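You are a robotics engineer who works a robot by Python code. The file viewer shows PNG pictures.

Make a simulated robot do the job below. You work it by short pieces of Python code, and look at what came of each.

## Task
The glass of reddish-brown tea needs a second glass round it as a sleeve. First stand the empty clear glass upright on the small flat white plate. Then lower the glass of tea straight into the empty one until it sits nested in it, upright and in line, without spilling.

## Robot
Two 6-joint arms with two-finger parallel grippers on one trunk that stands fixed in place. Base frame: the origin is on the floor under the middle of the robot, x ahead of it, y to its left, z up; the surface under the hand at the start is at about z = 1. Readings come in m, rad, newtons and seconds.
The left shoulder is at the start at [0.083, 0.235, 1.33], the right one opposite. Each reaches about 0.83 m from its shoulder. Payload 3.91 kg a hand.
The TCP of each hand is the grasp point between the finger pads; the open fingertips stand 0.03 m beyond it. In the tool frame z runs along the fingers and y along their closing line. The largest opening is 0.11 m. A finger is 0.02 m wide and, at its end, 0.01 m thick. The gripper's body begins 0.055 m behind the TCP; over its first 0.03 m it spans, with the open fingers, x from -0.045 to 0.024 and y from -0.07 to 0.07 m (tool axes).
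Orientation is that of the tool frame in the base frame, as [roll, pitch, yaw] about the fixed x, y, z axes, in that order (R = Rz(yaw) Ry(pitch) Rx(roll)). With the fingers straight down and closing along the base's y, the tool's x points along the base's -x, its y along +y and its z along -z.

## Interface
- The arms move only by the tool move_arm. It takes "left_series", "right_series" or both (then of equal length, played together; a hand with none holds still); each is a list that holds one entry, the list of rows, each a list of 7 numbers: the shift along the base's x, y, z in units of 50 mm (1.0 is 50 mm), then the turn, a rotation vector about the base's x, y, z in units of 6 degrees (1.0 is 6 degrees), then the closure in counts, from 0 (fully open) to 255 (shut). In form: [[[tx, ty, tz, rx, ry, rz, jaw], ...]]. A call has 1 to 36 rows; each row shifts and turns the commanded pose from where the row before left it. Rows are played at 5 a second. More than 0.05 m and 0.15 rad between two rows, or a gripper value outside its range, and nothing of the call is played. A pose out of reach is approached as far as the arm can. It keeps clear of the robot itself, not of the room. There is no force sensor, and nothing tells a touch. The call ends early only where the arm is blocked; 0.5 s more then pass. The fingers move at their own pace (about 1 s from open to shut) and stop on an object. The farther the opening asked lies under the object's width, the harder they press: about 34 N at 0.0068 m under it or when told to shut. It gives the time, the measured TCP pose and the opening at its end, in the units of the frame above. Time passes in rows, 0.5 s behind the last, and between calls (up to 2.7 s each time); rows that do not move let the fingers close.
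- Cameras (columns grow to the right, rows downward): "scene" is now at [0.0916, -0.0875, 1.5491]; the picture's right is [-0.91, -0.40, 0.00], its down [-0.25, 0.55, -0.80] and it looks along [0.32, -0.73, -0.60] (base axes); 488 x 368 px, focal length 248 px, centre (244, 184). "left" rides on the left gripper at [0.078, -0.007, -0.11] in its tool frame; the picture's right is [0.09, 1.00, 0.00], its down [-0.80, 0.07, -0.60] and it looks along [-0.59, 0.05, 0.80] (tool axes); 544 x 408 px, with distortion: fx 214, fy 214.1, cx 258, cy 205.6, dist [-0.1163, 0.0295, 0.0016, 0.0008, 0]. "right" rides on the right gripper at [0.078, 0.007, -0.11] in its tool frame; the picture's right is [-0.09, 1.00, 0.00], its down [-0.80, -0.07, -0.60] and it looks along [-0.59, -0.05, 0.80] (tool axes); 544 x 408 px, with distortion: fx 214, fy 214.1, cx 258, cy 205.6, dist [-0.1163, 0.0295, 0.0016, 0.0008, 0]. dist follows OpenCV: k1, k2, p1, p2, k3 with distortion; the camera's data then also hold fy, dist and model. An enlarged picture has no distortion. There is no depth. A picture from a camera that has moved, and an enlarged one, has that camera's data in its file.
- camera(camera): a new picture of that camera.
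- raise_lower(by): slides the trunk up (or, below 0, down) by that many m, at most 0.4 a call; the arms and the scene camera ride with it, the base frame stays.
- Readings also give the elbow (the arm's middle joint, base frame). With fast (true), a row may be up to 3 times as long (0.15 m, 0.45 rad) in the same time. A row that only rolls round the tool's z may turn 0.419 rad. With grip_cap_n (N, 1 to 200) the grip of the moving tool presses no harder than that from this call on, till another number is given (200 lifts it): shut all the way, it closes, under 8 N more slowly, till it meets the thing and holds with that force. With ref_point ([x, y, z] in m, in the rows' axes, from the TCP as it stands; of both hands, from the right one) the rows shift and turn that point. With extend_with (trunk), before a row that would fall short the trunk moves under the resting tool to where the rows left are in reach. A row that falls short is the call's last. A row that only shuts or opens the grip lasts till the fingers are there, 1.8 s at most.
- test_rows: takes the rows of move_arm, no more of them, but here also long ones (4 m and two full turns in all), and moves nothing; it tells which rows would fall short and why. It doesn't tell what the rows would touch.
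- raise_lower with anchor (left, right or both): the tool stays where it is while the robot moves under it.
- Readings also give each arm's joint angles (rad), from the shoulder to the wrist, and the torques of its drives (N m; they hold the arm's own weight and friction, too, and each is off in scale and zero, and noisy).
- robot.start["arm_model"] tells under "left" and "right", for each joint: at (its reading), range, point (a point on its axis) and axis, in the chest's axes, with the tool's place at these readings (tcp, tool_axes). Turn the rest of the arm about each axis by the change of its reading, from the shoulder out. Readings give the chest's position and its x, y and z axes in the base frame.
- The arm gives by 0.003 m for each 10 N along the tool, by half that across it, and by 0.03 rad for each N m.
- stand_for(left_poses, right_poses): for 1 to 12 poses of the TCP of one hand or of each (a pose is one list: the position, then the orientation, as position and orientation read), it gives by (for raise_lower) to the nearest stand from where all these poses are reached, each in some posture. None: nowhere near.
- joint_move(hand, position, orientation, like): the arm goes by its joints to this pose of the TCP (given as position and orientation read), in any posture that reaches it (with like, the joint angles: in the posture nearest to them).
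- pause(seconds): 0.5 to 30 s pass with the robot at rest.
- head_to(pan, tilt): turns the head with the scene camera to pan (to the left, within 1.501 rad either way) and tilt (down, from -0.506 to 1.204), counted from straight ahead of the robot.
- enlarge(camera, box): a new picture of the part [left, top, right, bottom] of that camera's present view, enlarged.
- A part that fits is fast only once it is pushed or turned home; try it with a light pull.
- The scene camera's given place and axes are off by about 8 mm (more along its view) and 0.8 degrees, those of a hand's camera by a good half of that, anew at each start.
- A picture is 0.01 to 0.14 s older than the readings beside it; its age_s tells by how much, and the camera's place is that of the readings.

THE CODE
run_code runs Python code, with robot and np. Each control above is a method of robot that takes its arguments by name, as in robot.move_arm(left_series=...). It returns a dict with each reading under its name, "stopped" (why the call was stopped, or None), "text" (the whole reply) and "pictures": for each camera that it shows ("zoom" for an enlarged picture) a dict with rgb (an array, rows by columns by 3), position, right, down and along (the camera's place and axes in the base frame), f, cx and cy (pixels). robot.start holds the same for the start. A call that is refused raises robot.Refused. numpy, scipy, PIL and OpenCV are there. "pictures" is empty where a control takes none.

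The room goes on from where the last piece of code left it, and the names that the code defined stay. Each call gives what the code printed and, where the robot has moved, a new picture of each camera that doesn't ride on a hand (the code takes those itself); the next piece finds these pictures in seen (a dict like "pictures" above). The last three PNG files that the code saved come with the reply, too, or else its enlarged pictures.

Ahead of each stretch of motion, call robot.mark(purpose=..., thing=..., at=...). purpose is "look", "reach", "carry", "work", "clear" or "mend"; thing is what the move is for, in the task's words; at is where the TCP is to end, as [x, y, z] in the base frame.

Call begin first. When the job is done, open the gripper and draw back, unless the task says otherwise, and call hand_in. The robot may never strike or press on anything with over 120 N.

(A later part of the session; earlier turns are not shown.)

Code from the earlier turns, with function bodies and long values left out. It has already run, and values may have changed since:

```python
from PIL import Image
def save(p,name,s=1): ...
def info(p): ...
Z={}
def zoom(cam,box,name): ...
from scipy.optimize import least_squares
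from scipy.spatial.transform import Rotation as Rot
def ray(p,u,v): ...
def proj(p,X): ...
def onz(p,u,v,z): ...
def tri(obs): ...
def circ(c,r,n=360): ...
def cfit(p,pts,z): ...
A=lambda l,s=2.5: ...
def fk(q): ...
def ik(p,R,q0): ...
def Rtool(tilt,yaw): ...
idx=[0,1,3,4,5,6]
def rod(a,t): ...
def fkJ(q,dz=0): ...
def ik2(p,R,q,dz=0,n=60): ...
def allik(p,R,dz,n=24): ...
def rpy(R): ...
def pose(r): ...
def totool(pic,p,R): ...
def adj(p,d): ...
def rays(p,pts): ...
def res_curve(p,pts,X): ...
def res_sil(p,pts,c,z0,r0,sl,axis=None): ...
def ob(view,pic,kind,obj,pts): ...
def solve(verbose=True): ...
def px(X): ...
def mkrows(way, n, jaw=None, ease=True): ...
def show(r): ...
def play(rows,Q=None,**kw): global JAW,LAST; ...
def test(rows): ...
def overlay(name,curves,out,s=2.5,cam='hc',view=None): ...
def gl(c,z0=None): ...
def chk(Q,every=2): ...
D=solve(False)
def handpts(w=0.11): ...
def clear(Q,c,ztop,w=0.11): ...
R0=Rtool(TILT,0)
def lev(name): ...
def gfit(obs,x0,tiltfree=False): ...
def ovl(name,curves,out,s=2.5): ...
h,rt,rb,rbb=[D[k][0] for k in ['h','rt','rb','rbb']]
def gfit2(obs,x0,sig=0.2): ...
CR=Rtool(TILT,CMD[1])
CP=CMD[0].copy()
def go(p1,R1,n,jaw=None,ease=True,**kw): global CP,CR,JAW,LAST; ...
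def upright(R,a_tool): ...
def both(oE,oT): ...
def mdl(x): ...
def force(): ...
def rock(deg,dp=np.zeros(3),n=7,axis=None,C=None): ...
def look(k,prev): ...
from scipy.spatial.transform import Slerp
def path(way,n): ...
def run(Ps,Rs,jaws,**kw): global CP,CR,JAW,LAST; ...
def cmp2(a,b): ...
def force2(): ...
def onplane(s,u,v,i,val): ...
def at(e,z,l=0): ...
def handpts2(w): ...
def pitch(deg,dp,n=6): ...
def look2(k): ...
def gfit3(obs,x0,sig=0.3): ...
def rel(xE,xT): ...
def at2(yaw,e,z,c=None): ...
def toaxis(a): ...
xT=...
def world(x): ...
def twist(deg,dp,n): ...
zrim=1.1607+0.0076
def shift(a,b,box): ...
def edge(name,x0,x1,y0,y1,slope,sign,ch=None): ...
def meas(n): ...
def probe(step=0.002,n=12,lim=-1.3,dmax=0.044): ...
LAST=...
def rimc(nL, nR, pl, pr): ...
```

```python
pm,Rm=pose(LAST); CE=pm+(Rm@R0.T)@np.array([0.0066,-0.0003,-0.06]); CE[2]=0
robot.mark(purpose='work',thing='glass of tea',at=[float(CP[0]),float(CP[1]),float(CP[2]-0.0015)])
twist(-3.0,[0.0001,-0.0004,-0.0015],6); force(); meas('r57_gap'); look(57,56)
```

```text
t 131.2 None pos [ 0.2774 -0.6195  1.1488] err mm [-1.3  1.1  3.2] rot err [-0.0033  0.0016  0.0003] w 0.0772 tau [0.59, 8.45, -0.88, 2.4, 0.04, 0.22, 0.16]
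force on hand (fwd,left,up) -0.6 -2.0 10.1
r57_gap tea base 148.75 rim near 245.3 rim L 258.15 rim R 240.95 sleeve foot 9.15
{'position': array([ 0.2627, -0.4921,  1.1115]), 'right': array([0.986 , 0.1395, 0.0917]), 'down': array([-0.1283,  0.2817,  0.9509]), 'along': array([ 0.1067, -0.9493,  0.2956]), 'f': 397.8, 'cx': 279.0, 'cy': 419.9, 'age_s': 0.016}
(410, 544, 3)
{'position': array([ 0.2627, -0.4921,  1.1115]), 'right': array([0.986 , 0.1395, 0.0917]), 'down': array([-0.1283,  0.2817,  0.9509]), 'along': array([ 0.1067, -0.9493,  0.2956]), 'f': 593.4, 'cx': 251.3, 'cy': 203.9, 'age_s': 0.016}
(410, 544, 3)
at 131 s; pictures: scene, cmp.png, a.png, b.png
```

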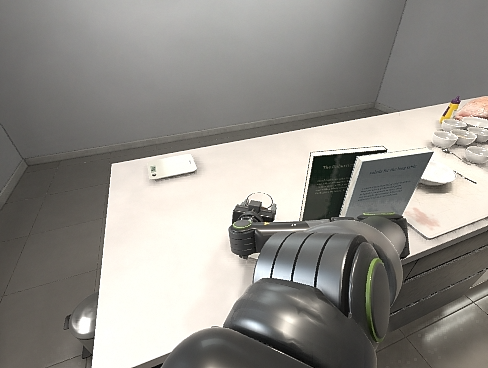

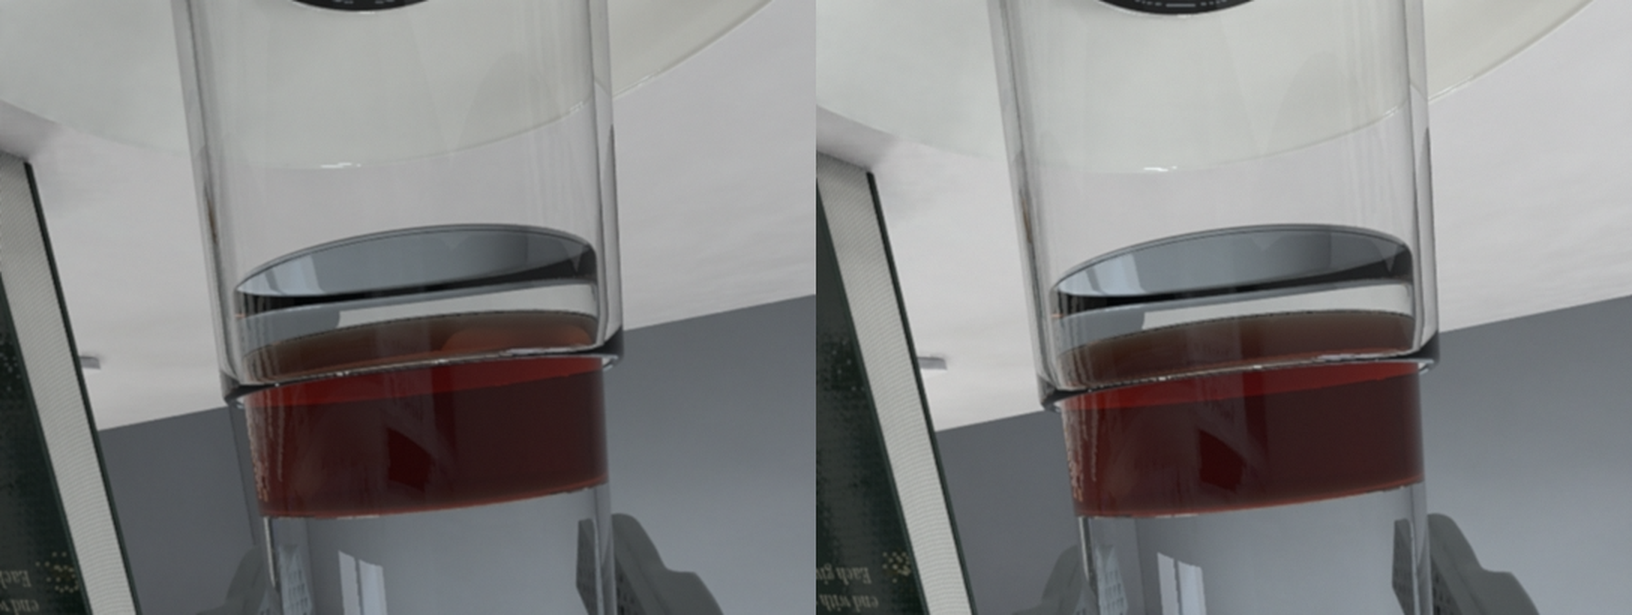

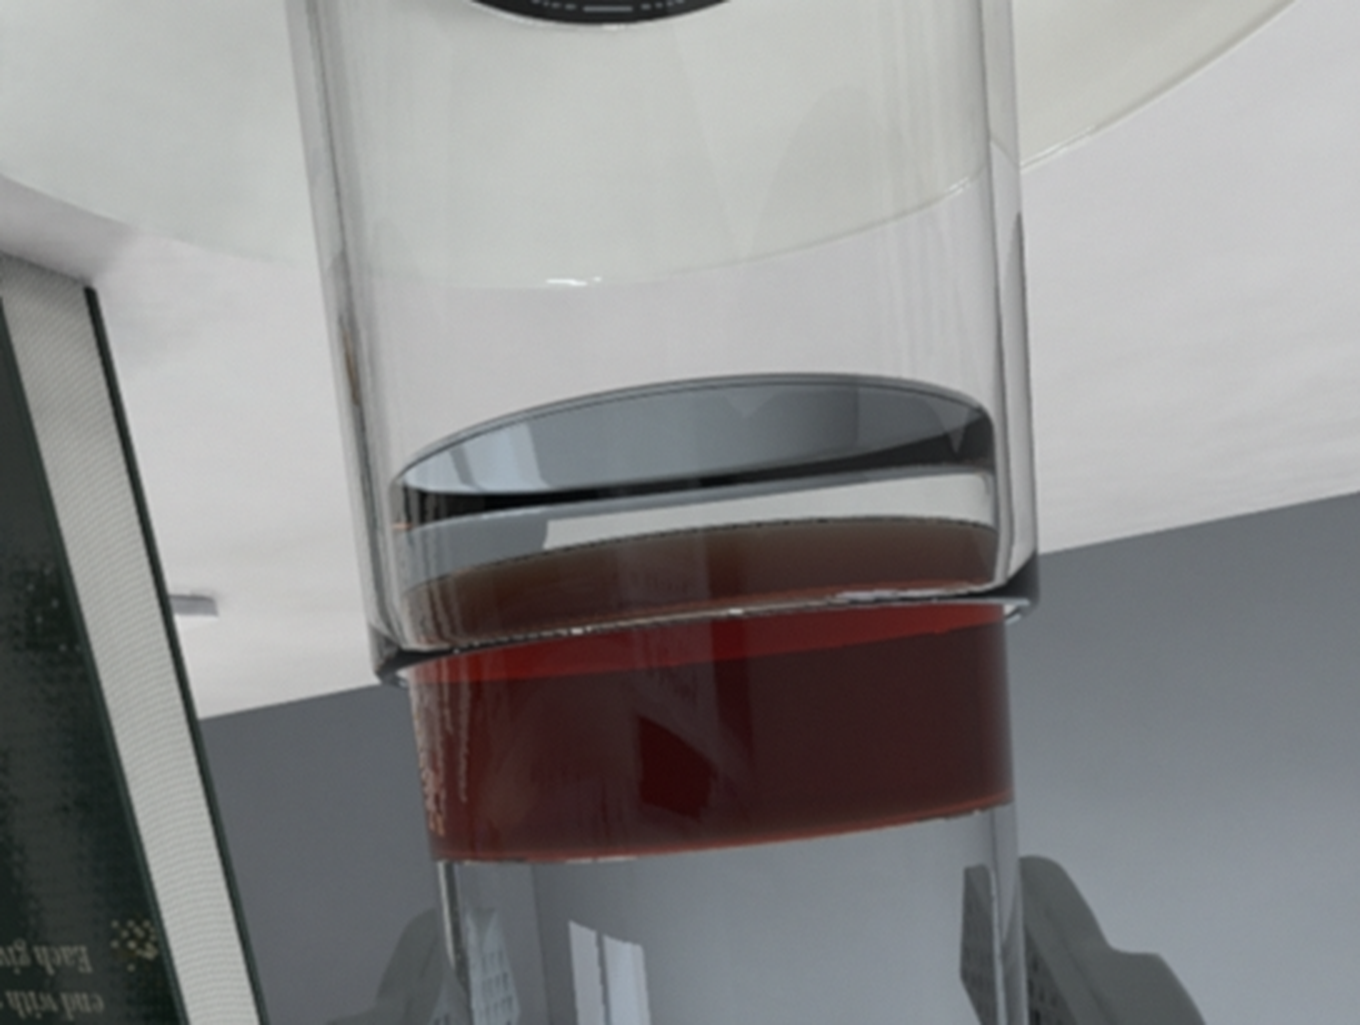

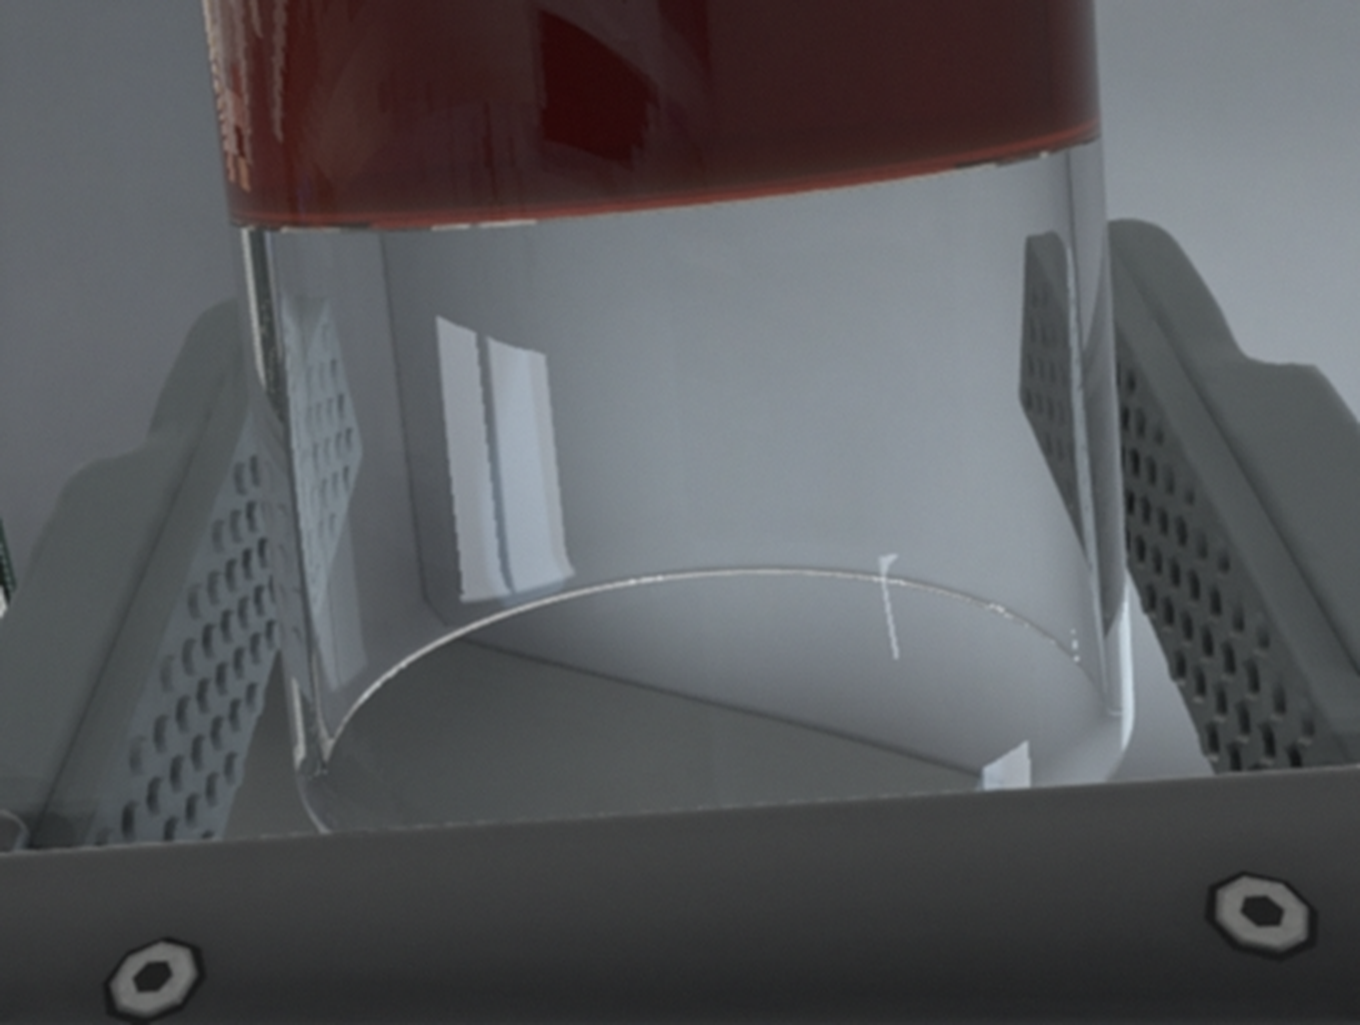

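```python
def mkrows(Ps,Rs,jaws): return [[float(x) for x in (*((Ps[i+1]-Ps[i])/0.05),*(np.degrees(Rot.from_matrix(Rs[i+1]@Rs[i].T).as_rotvec())/6),jaws[i])] for i in range(len(Ps)-1)]
pU=CP+[0,0.0003,0.0032]
back=-CR[:,2]
for dist,up,dyaw,dtilt in ((0.13,0,0,0),(0.12,0.02,0,0),(0.12,0.02,10,-10),(0.11,0.0,0,0)):
    pE=pU+back*dist+[0,0,up]; RE=Rtool(70+dtilt,-80.5+dyaw) if (dyaw or dtilt) else CR
    u=(1-np.cos(np.pi*np.linspace(0,1,11)))/2
    sl=Slerp([0,1],Rot.from_matrix([CR,RE]))
    Ps=np.array([CP,(CP+pU)/2,pU,pU]+[pU+(pE-pU)*s for s in u[1:]]); Rs=np.array([CR]*4+[sl(s**2).as_matrix() for s in u[1:]])
    t=robot.test_rows(right_series=[mkrows(Ps,Rs,[255,255]+[0]*11)]); print(dist,up,dyaw,dtilt,pE,t['text'])
    try: print(ik2(pE,RE,np.array(LAST['right_joint angles']),0.109))
    except Exception as e: print(e)
```

```text
0.13 0 0 0 [ 0.258  -0.4994  1.192 ] every row is in reach
(array([-0.3734,  0.5439,  0.    ,  2.4653, -0.7533, -1.8828,  1.2458]), np.float64(2.0872060670540732e-07))
0.12 0.02 0 0 [ 0.2596 -0.5087  1.2087] every row is in reach
(array([-0.3581,  0.6625,  0.    ,  2.4913, -0.6602, -1.9721,  1.2909]), np.float64(8.796909866085447e-08))
0.12 0.02 10 -10 [ 0.2596 -0.5087  1.2087] right hand would fall short: row 11, 12, 13 (row 11: joint 3 at its end (1 is at the shoulder); short by 0.006 m and 0.017 rad; the last pose is in reach with the trunk moved by -0.5 m; with extend_with the robot looks for a place from which the rows are in reach)
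(array([-0.4765,  1.0266,  0.    ,  2.5745, -0.152 , -1.9555,  1.6373]), np.float64(1.4776305120363138e-08))
0.11 0.0 0 0 [ 0.2612 -0.518   1.1853] every row is in reach
(array([-0.3937,  0.6422,  0.    ,  2.4168, -0.6613, -1.8832,  1.3554]), np.float64(3.5070168415815604e-08))
at 131 s; pictures: scene
```

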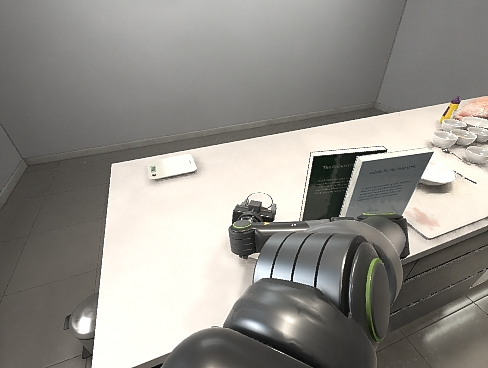

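```python
for q in (np.array(LAST['right_joint angles']),np.array([-0.3734,0.5439,0,2.4653,-0.7533,-1.8828,1.2458])):
    o=fkJ(q,0.109); print(np.round(o[2],3))
print(LAST['right_elbow'])
```

```text
[[ 0.079 -0.165  1.438]
 [ 0.071 -0.235  1.44 ]
 [ 0.035 -0.32   1.39 ]
 [-0.03  -0.52   1.263]
 [ 0.06  -0.506  1.238]
 [ 0.245 -0.443  1.212]
 [ 0.254 -0.494  1.194]]
[[ 0.079 -0.165  1.438]
 [ 0.073 -0.235  1.439]
 [ 0.036 -0.287  1.356]
 [-0.03  -0.412  1.155]
 [ 0.059 -0.389  1.177]
 [ 0.228 -0.323  1.255]
 [ 0.237 -0.374  1.237]]
[-0.0292, -0.518, 1.2635]
at 131 s; pictures: none, as the robot has not moved
```

```python
pE=pU+back*0.13
robot.mark(purpose='clear',thing='glass of tea',at=[float(v) for v in pE])
u=(1-np.cos(np.pi*np.linspace(0,1,11)))/2
Ps=np.array([CP,(CP+pU)/2,pU,pU]+[pU+(pE-pU)*s for s in u[1:]]); Rs=np.array([CR]*14)
run(Ps,Rs,[255,255]+[0]*11)
r=robot.camera(camera='right'); Image.fromarray(r['pictures']['right']['rgb']).resize((1088,816),Image.LANCZOS).save('a.png')
print(LAST['text'])
```

```text
t 135.4 None pos [ 0.2571 -0.5013  1.1928] err mm [-0.9 -1.9  0.8] rot err [-0.0013  0.0019 -0.0027] w 0.1097 tau [-0.23, 6.69, -0.92, 4.22, -0.8, 0.3, 0.06]
time_s: 135.4
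left_position: [0.3105, 0.32, 1.4298]
left_orientation: [3.141, -0.003, 3.141]
left_grip_width: 0.1101
left_joint angles: [0.175, 2.548, 0.0, 2.304, 2.492, -1.134, 0.466]
left_joint torques: [3.54, 6.74, 0.19, -5.9, 0.09, -0.04, -0.09]
left_elbow: [0.0636, 0.429, 1.7262]
right_position: [0.2571, -0.5013, 1.1928]
right_orientation: [3.117, 1.233, 1.711]
right_grip_width: 0.1097
right_joint angles: [-0.384, 0.559, 0.0, 2.477, -0.745, -1.89, 1.255]
right_joint torques: [-0.23, 6.69, -0.92, 4.22, -0.8, 0.3, 0.06]
right_elbow: [-0.0341, -0.4168, 1.1574]
right joints allow a turn about the tool's z of: [1.745, -4.189]
trunk travel left (down, up): [-0.935, 0.005]
chest position: [0.0007, -0.0009, 1.4375]
chest axes: [[1.0, 0.0, -0.0014], [0.0, 1.0, 0.0001], [0.0014, -0.0001, 1.0]]
head pan, tilt: [-1.154, 0.646]
at 135 s; pictures: scene, a.png
```

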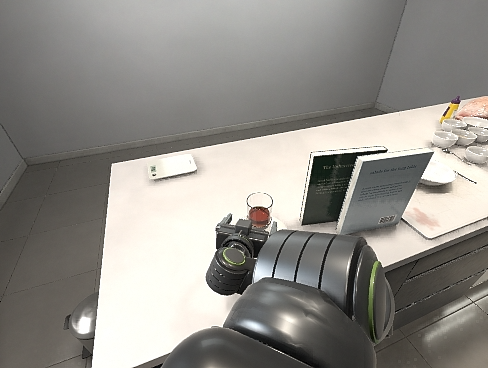

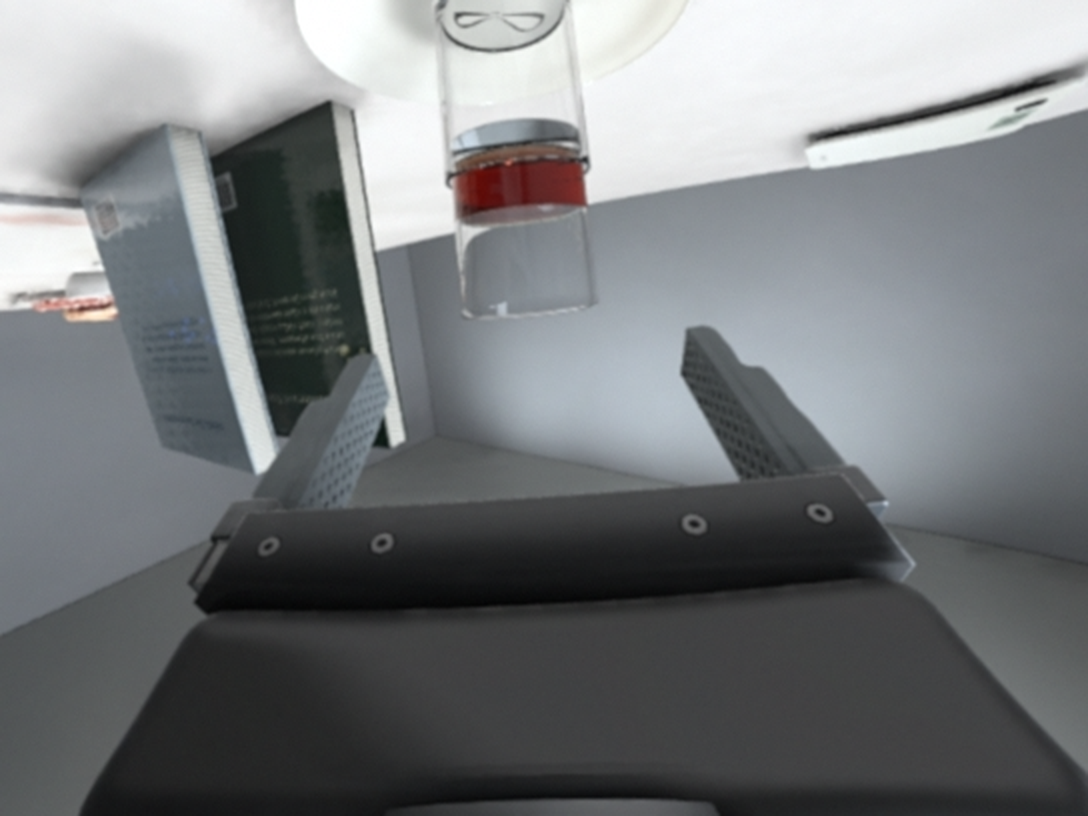

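```python
zoom('right',[150,0,375,168],'r58_all'); save(Z['r58_all'],'a.png',2.5)
zoom('scene',[225,180,295,233],'s58'); save(Z['s58'],'b.png',2)
zoom('right',[210,50,310,125],'r58_m'); save(Z['r58_m'],'c.png',2.5)
for f in 'abc': Image.open(f+'.png').save(f+'.png')
```

```text
{'position': array([ 0.2421, -0.3709,  1.1555]), 'right': array([0.9859, 0.1393, 0.0922]), 'down': array([-0.1284,  0.2784,  0.9518]), 'along': array([ 0.1069, -0.9503,  0.2924]), 'f': 451.0, 'cx': 261.9, 'cy': 489.1, 'age_s': 0.042}
(410, 544, 3)
{'position': array([ 0.0909, -0.0873,  1.6572]), 'right': array([-0.9144, -0.4049,  0.0012]), 'down': array([-0.2449,  0.5508, -0.7979]), 'along': array([ 0.3224, -0.7299, -0.6028]), 'f': 1725.5, 'cx': 132.9, 'cy': 27.8, 'age_s': 0.04}
(368, 488, 3)
{'position': array([ 0.2421, -0.3709,  1.1555]), 'right': array([0.9859, 0.1393, 0.0922]), 'down': array([-0.1284,  0.2784,  0.9518]), 'along': array([ 0.1069, -0.9503,  0.2924]), 'f': 1032.0, 'cx': 262.3, 'cy': 805.3, 'age_s': 0.042}
(410, 544, 3)
at 135 s; pictures: a.png, b.png, c.png
```

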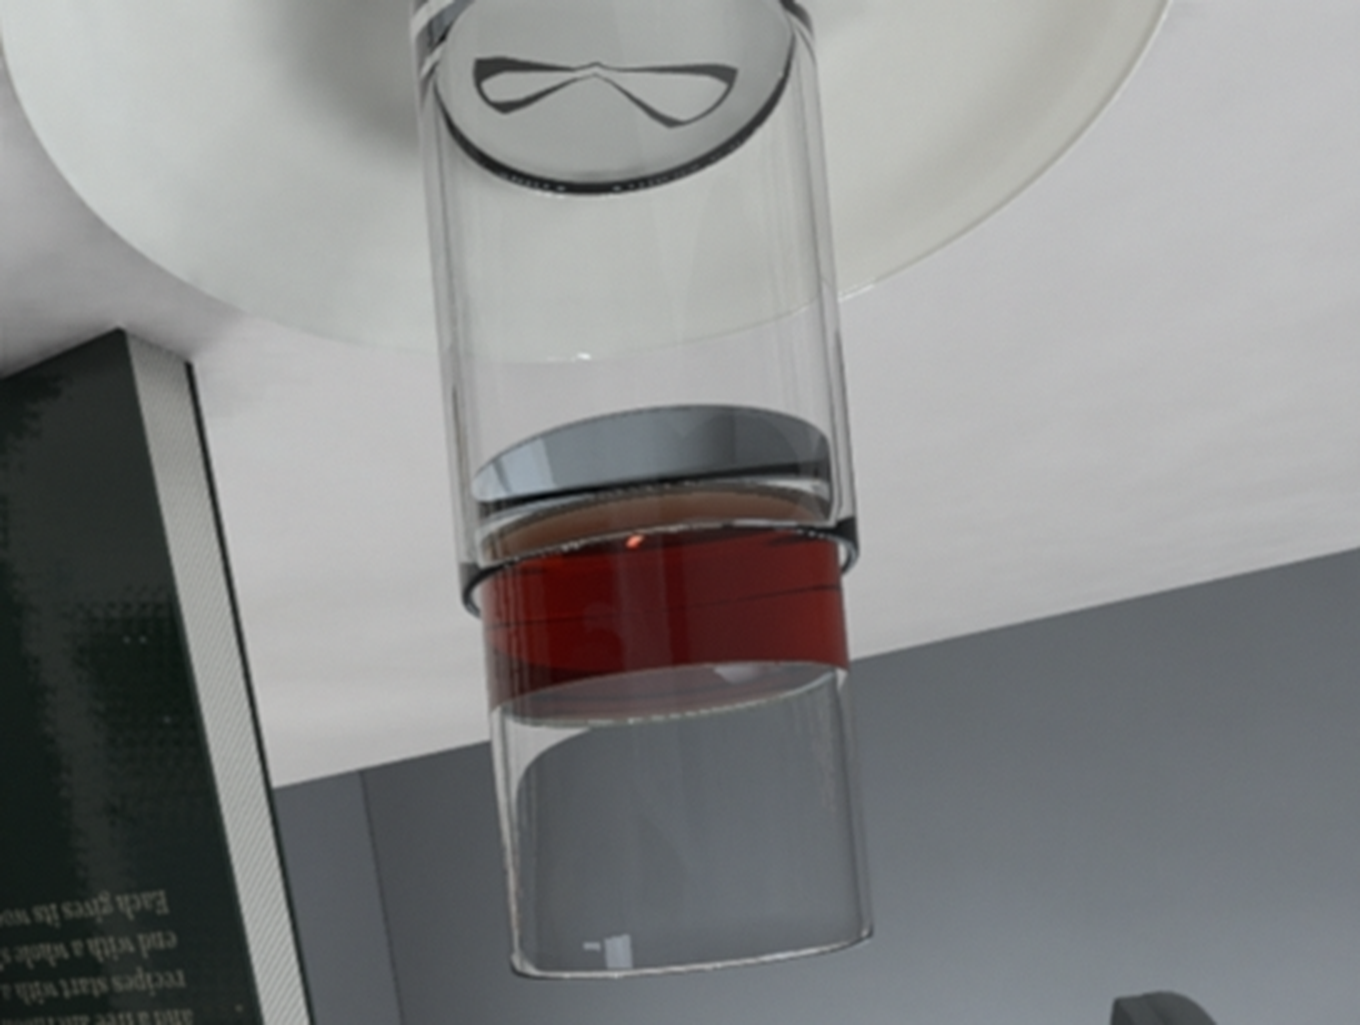

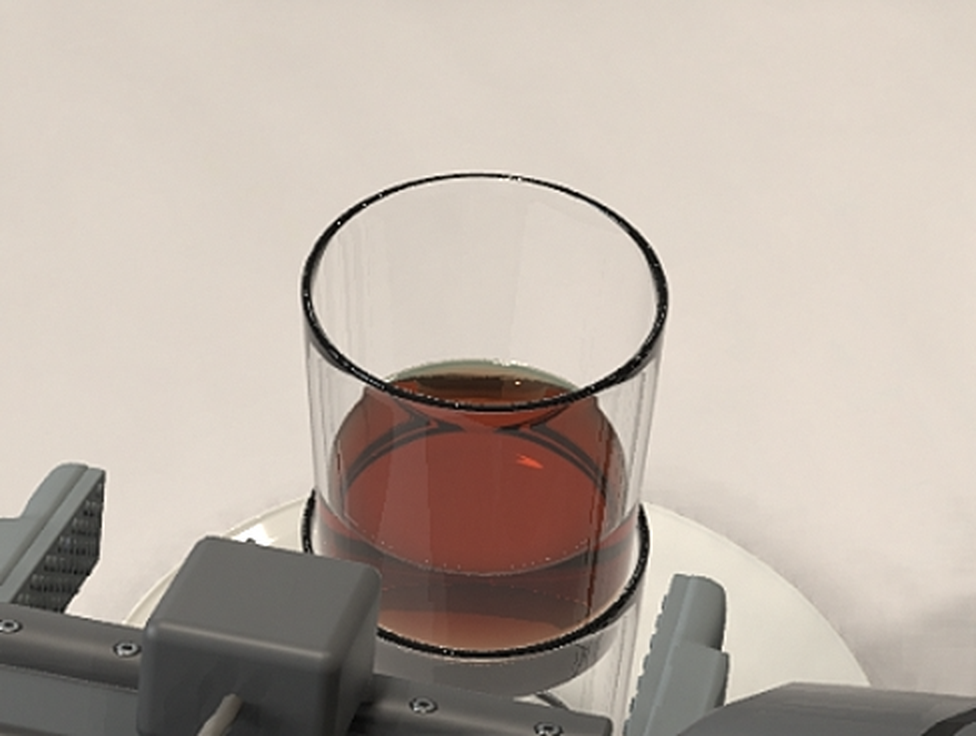

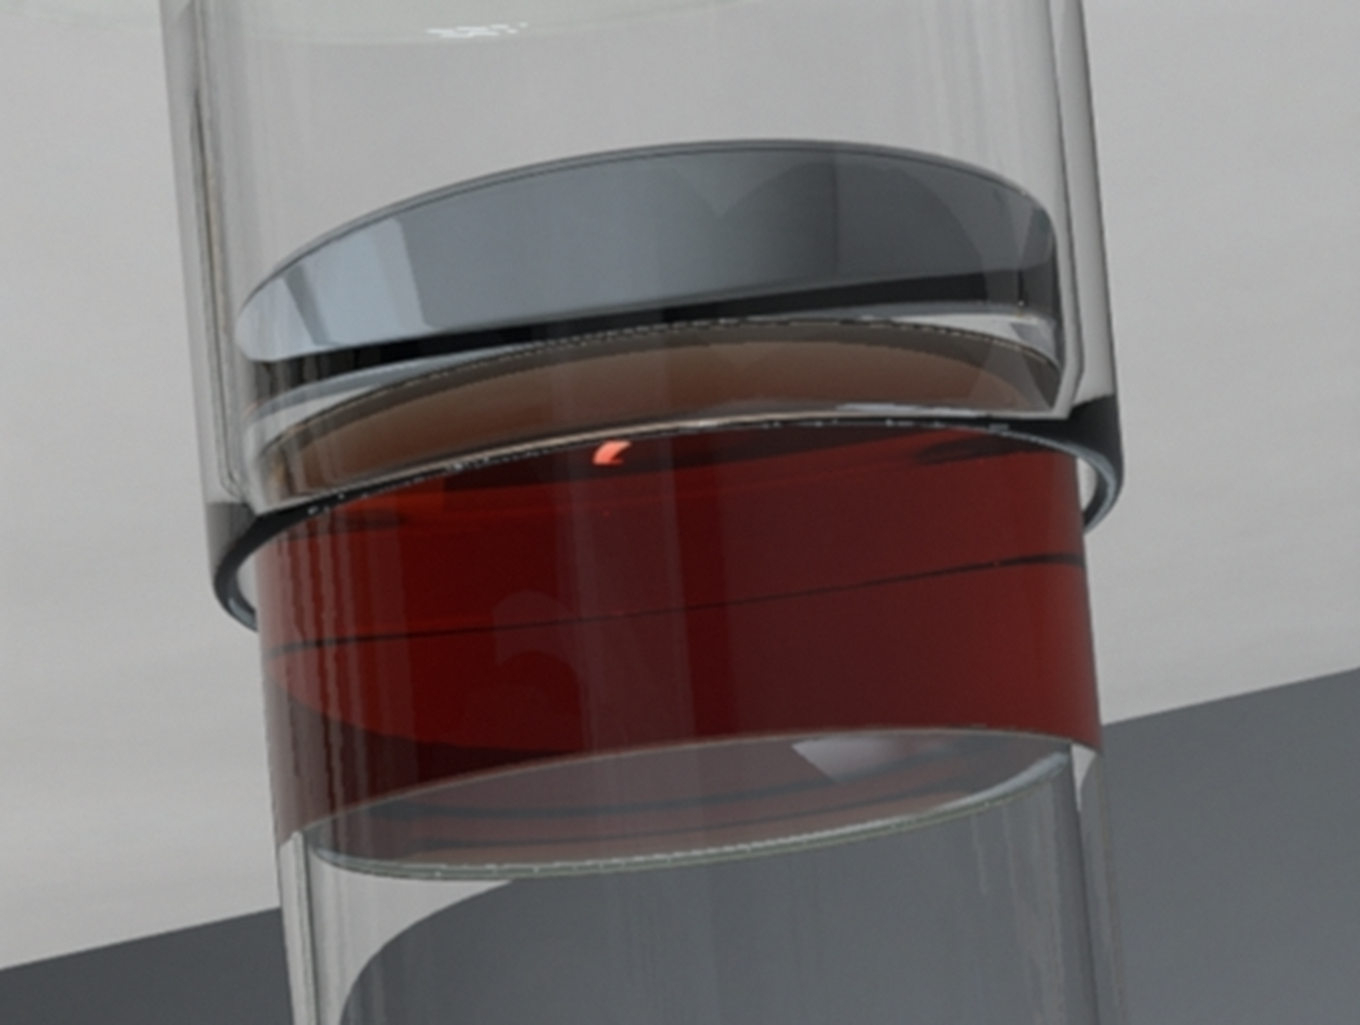

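```python
xE=gfit3([('r58_all','sil',A([(413,40),(424,150),(436,300),(449,450),(460,560),(816,40),(828,180),(840,330),(850,460)])),
 ('r58_m','sil',A([(160,10),(178,200),(196,400),(211,560),(1083,10),(1100,200),(1117,400)])),
 ('r58_m','rimall',A([(222,603),(250,628),(1115,497),(1090,527)]))],[0.13,0,-0.187,0,0])
xT=gfit3([('r58_m','sil',A([(256,600),(268,730),(279,850),(296,1015),(1080,480),(1090,610),(1102,750),(1127,1015)])),
 ('r58_all','sil',A([(503,850),(511,950),(862,820),(872,920)])),
 ('r58_all','rim',A([(560,977),(620,977),(700,971),(780,960),(840,948)])),
 ('r58_m','base',A([(350,213),(450,180),(550,157),(650,143),(750,139),(850,143),(950,161)]))],[0.13,0,-0.115,0,0])
rel(xE,xT)
```

```text
base [ 128.8   -1.1 -188.5] tilt deg [-0.61 -0.07] sd [1.63 0.26 0.18] [0.22 1.3 ] rms 0.56
base [ 126.4   -0.1 -116.4] tilt deg [-0.08  2.64] sd [0.52 0.19 0.33] [0.22 0.76] rms 0.95
E base [ 0.2788 -0.6304  1.0058] top [ 0.2788 -0.6292  1.0974] axis [0.0005 0.0129 0.9999]
T base [ 0.2787 -0.6272  1.0779] top [ 0.2786 -0.6304  1.1694] axis [-0.001  -0.0353  0.9994]
tea in sleeve: offset mm [-2.2  0.3] depth 19.5 lean deg (fwd,left) [ 2.7 -0.5]
at 135 s; pictures: none, as the robot has not moved
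```

```python
c0=np.array([0.2787,-0.6280,1.0975]); c1=c0+[0,0,h-0.0197]
overlay('s58',[circ(c0,rt,90),circ(c1,rt,90)],'a.png',s=2.5,cam='sc')
p=adj(Z['s58'],D['sc'])
top=A([(301,292),(325,228),(400,183),(485,171),(580,189),(645,235),(669,295),(645,360),(580,400),(490,411),(400,396),(325,350)],2)
low=A([(303,535),(649,545),(635,595),(580,638),(480,657),(400,644)],2)
out=[]
for pts,z in ((low,c0[2]),(top,c1[2])):
    s=least_squares(lambda x: res_curve(p,pts,circ([x[0],x[1],z],rt,180)),c0[:2],x_scale=.001); out.append(s.x); print(s.x,s.fun.std())
print('top off the sleeve axis, mm',(out[1]-out[0])*1000,'deg',np.degrees(np.linalg.norm(out[1]-out[0])/(c1[2]-c0[2])))
```

```text
[ 0.2795 -0.6255] 0.7171264092669953
[ 0.2799 -0.6266] 0.5910810085030161
top off the sleeve axis, mm [ 0.4332 -1.1248] deg 0.9606685700026076
at 135 s; pictures: a.png
```

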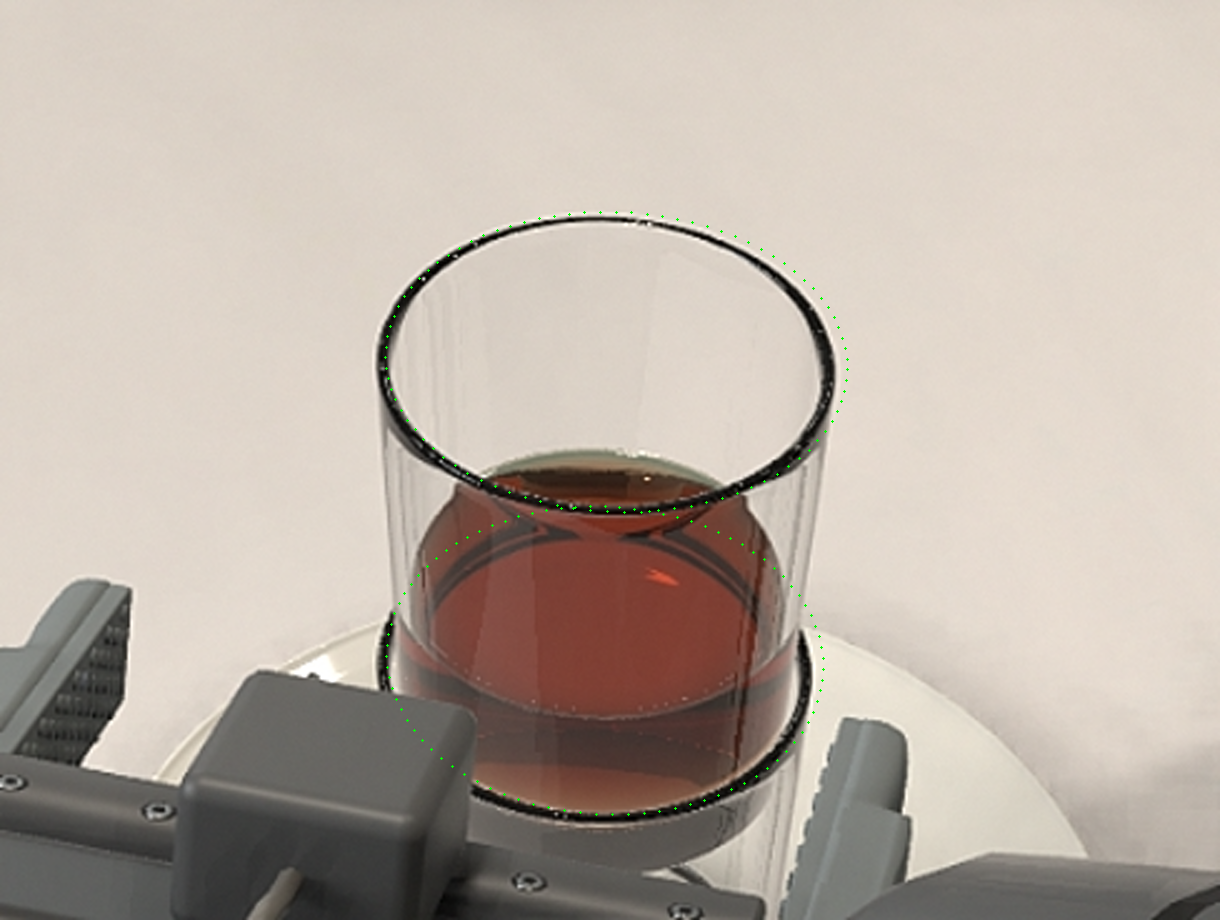

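Request:
hand_in()

```text
Handed in.
```

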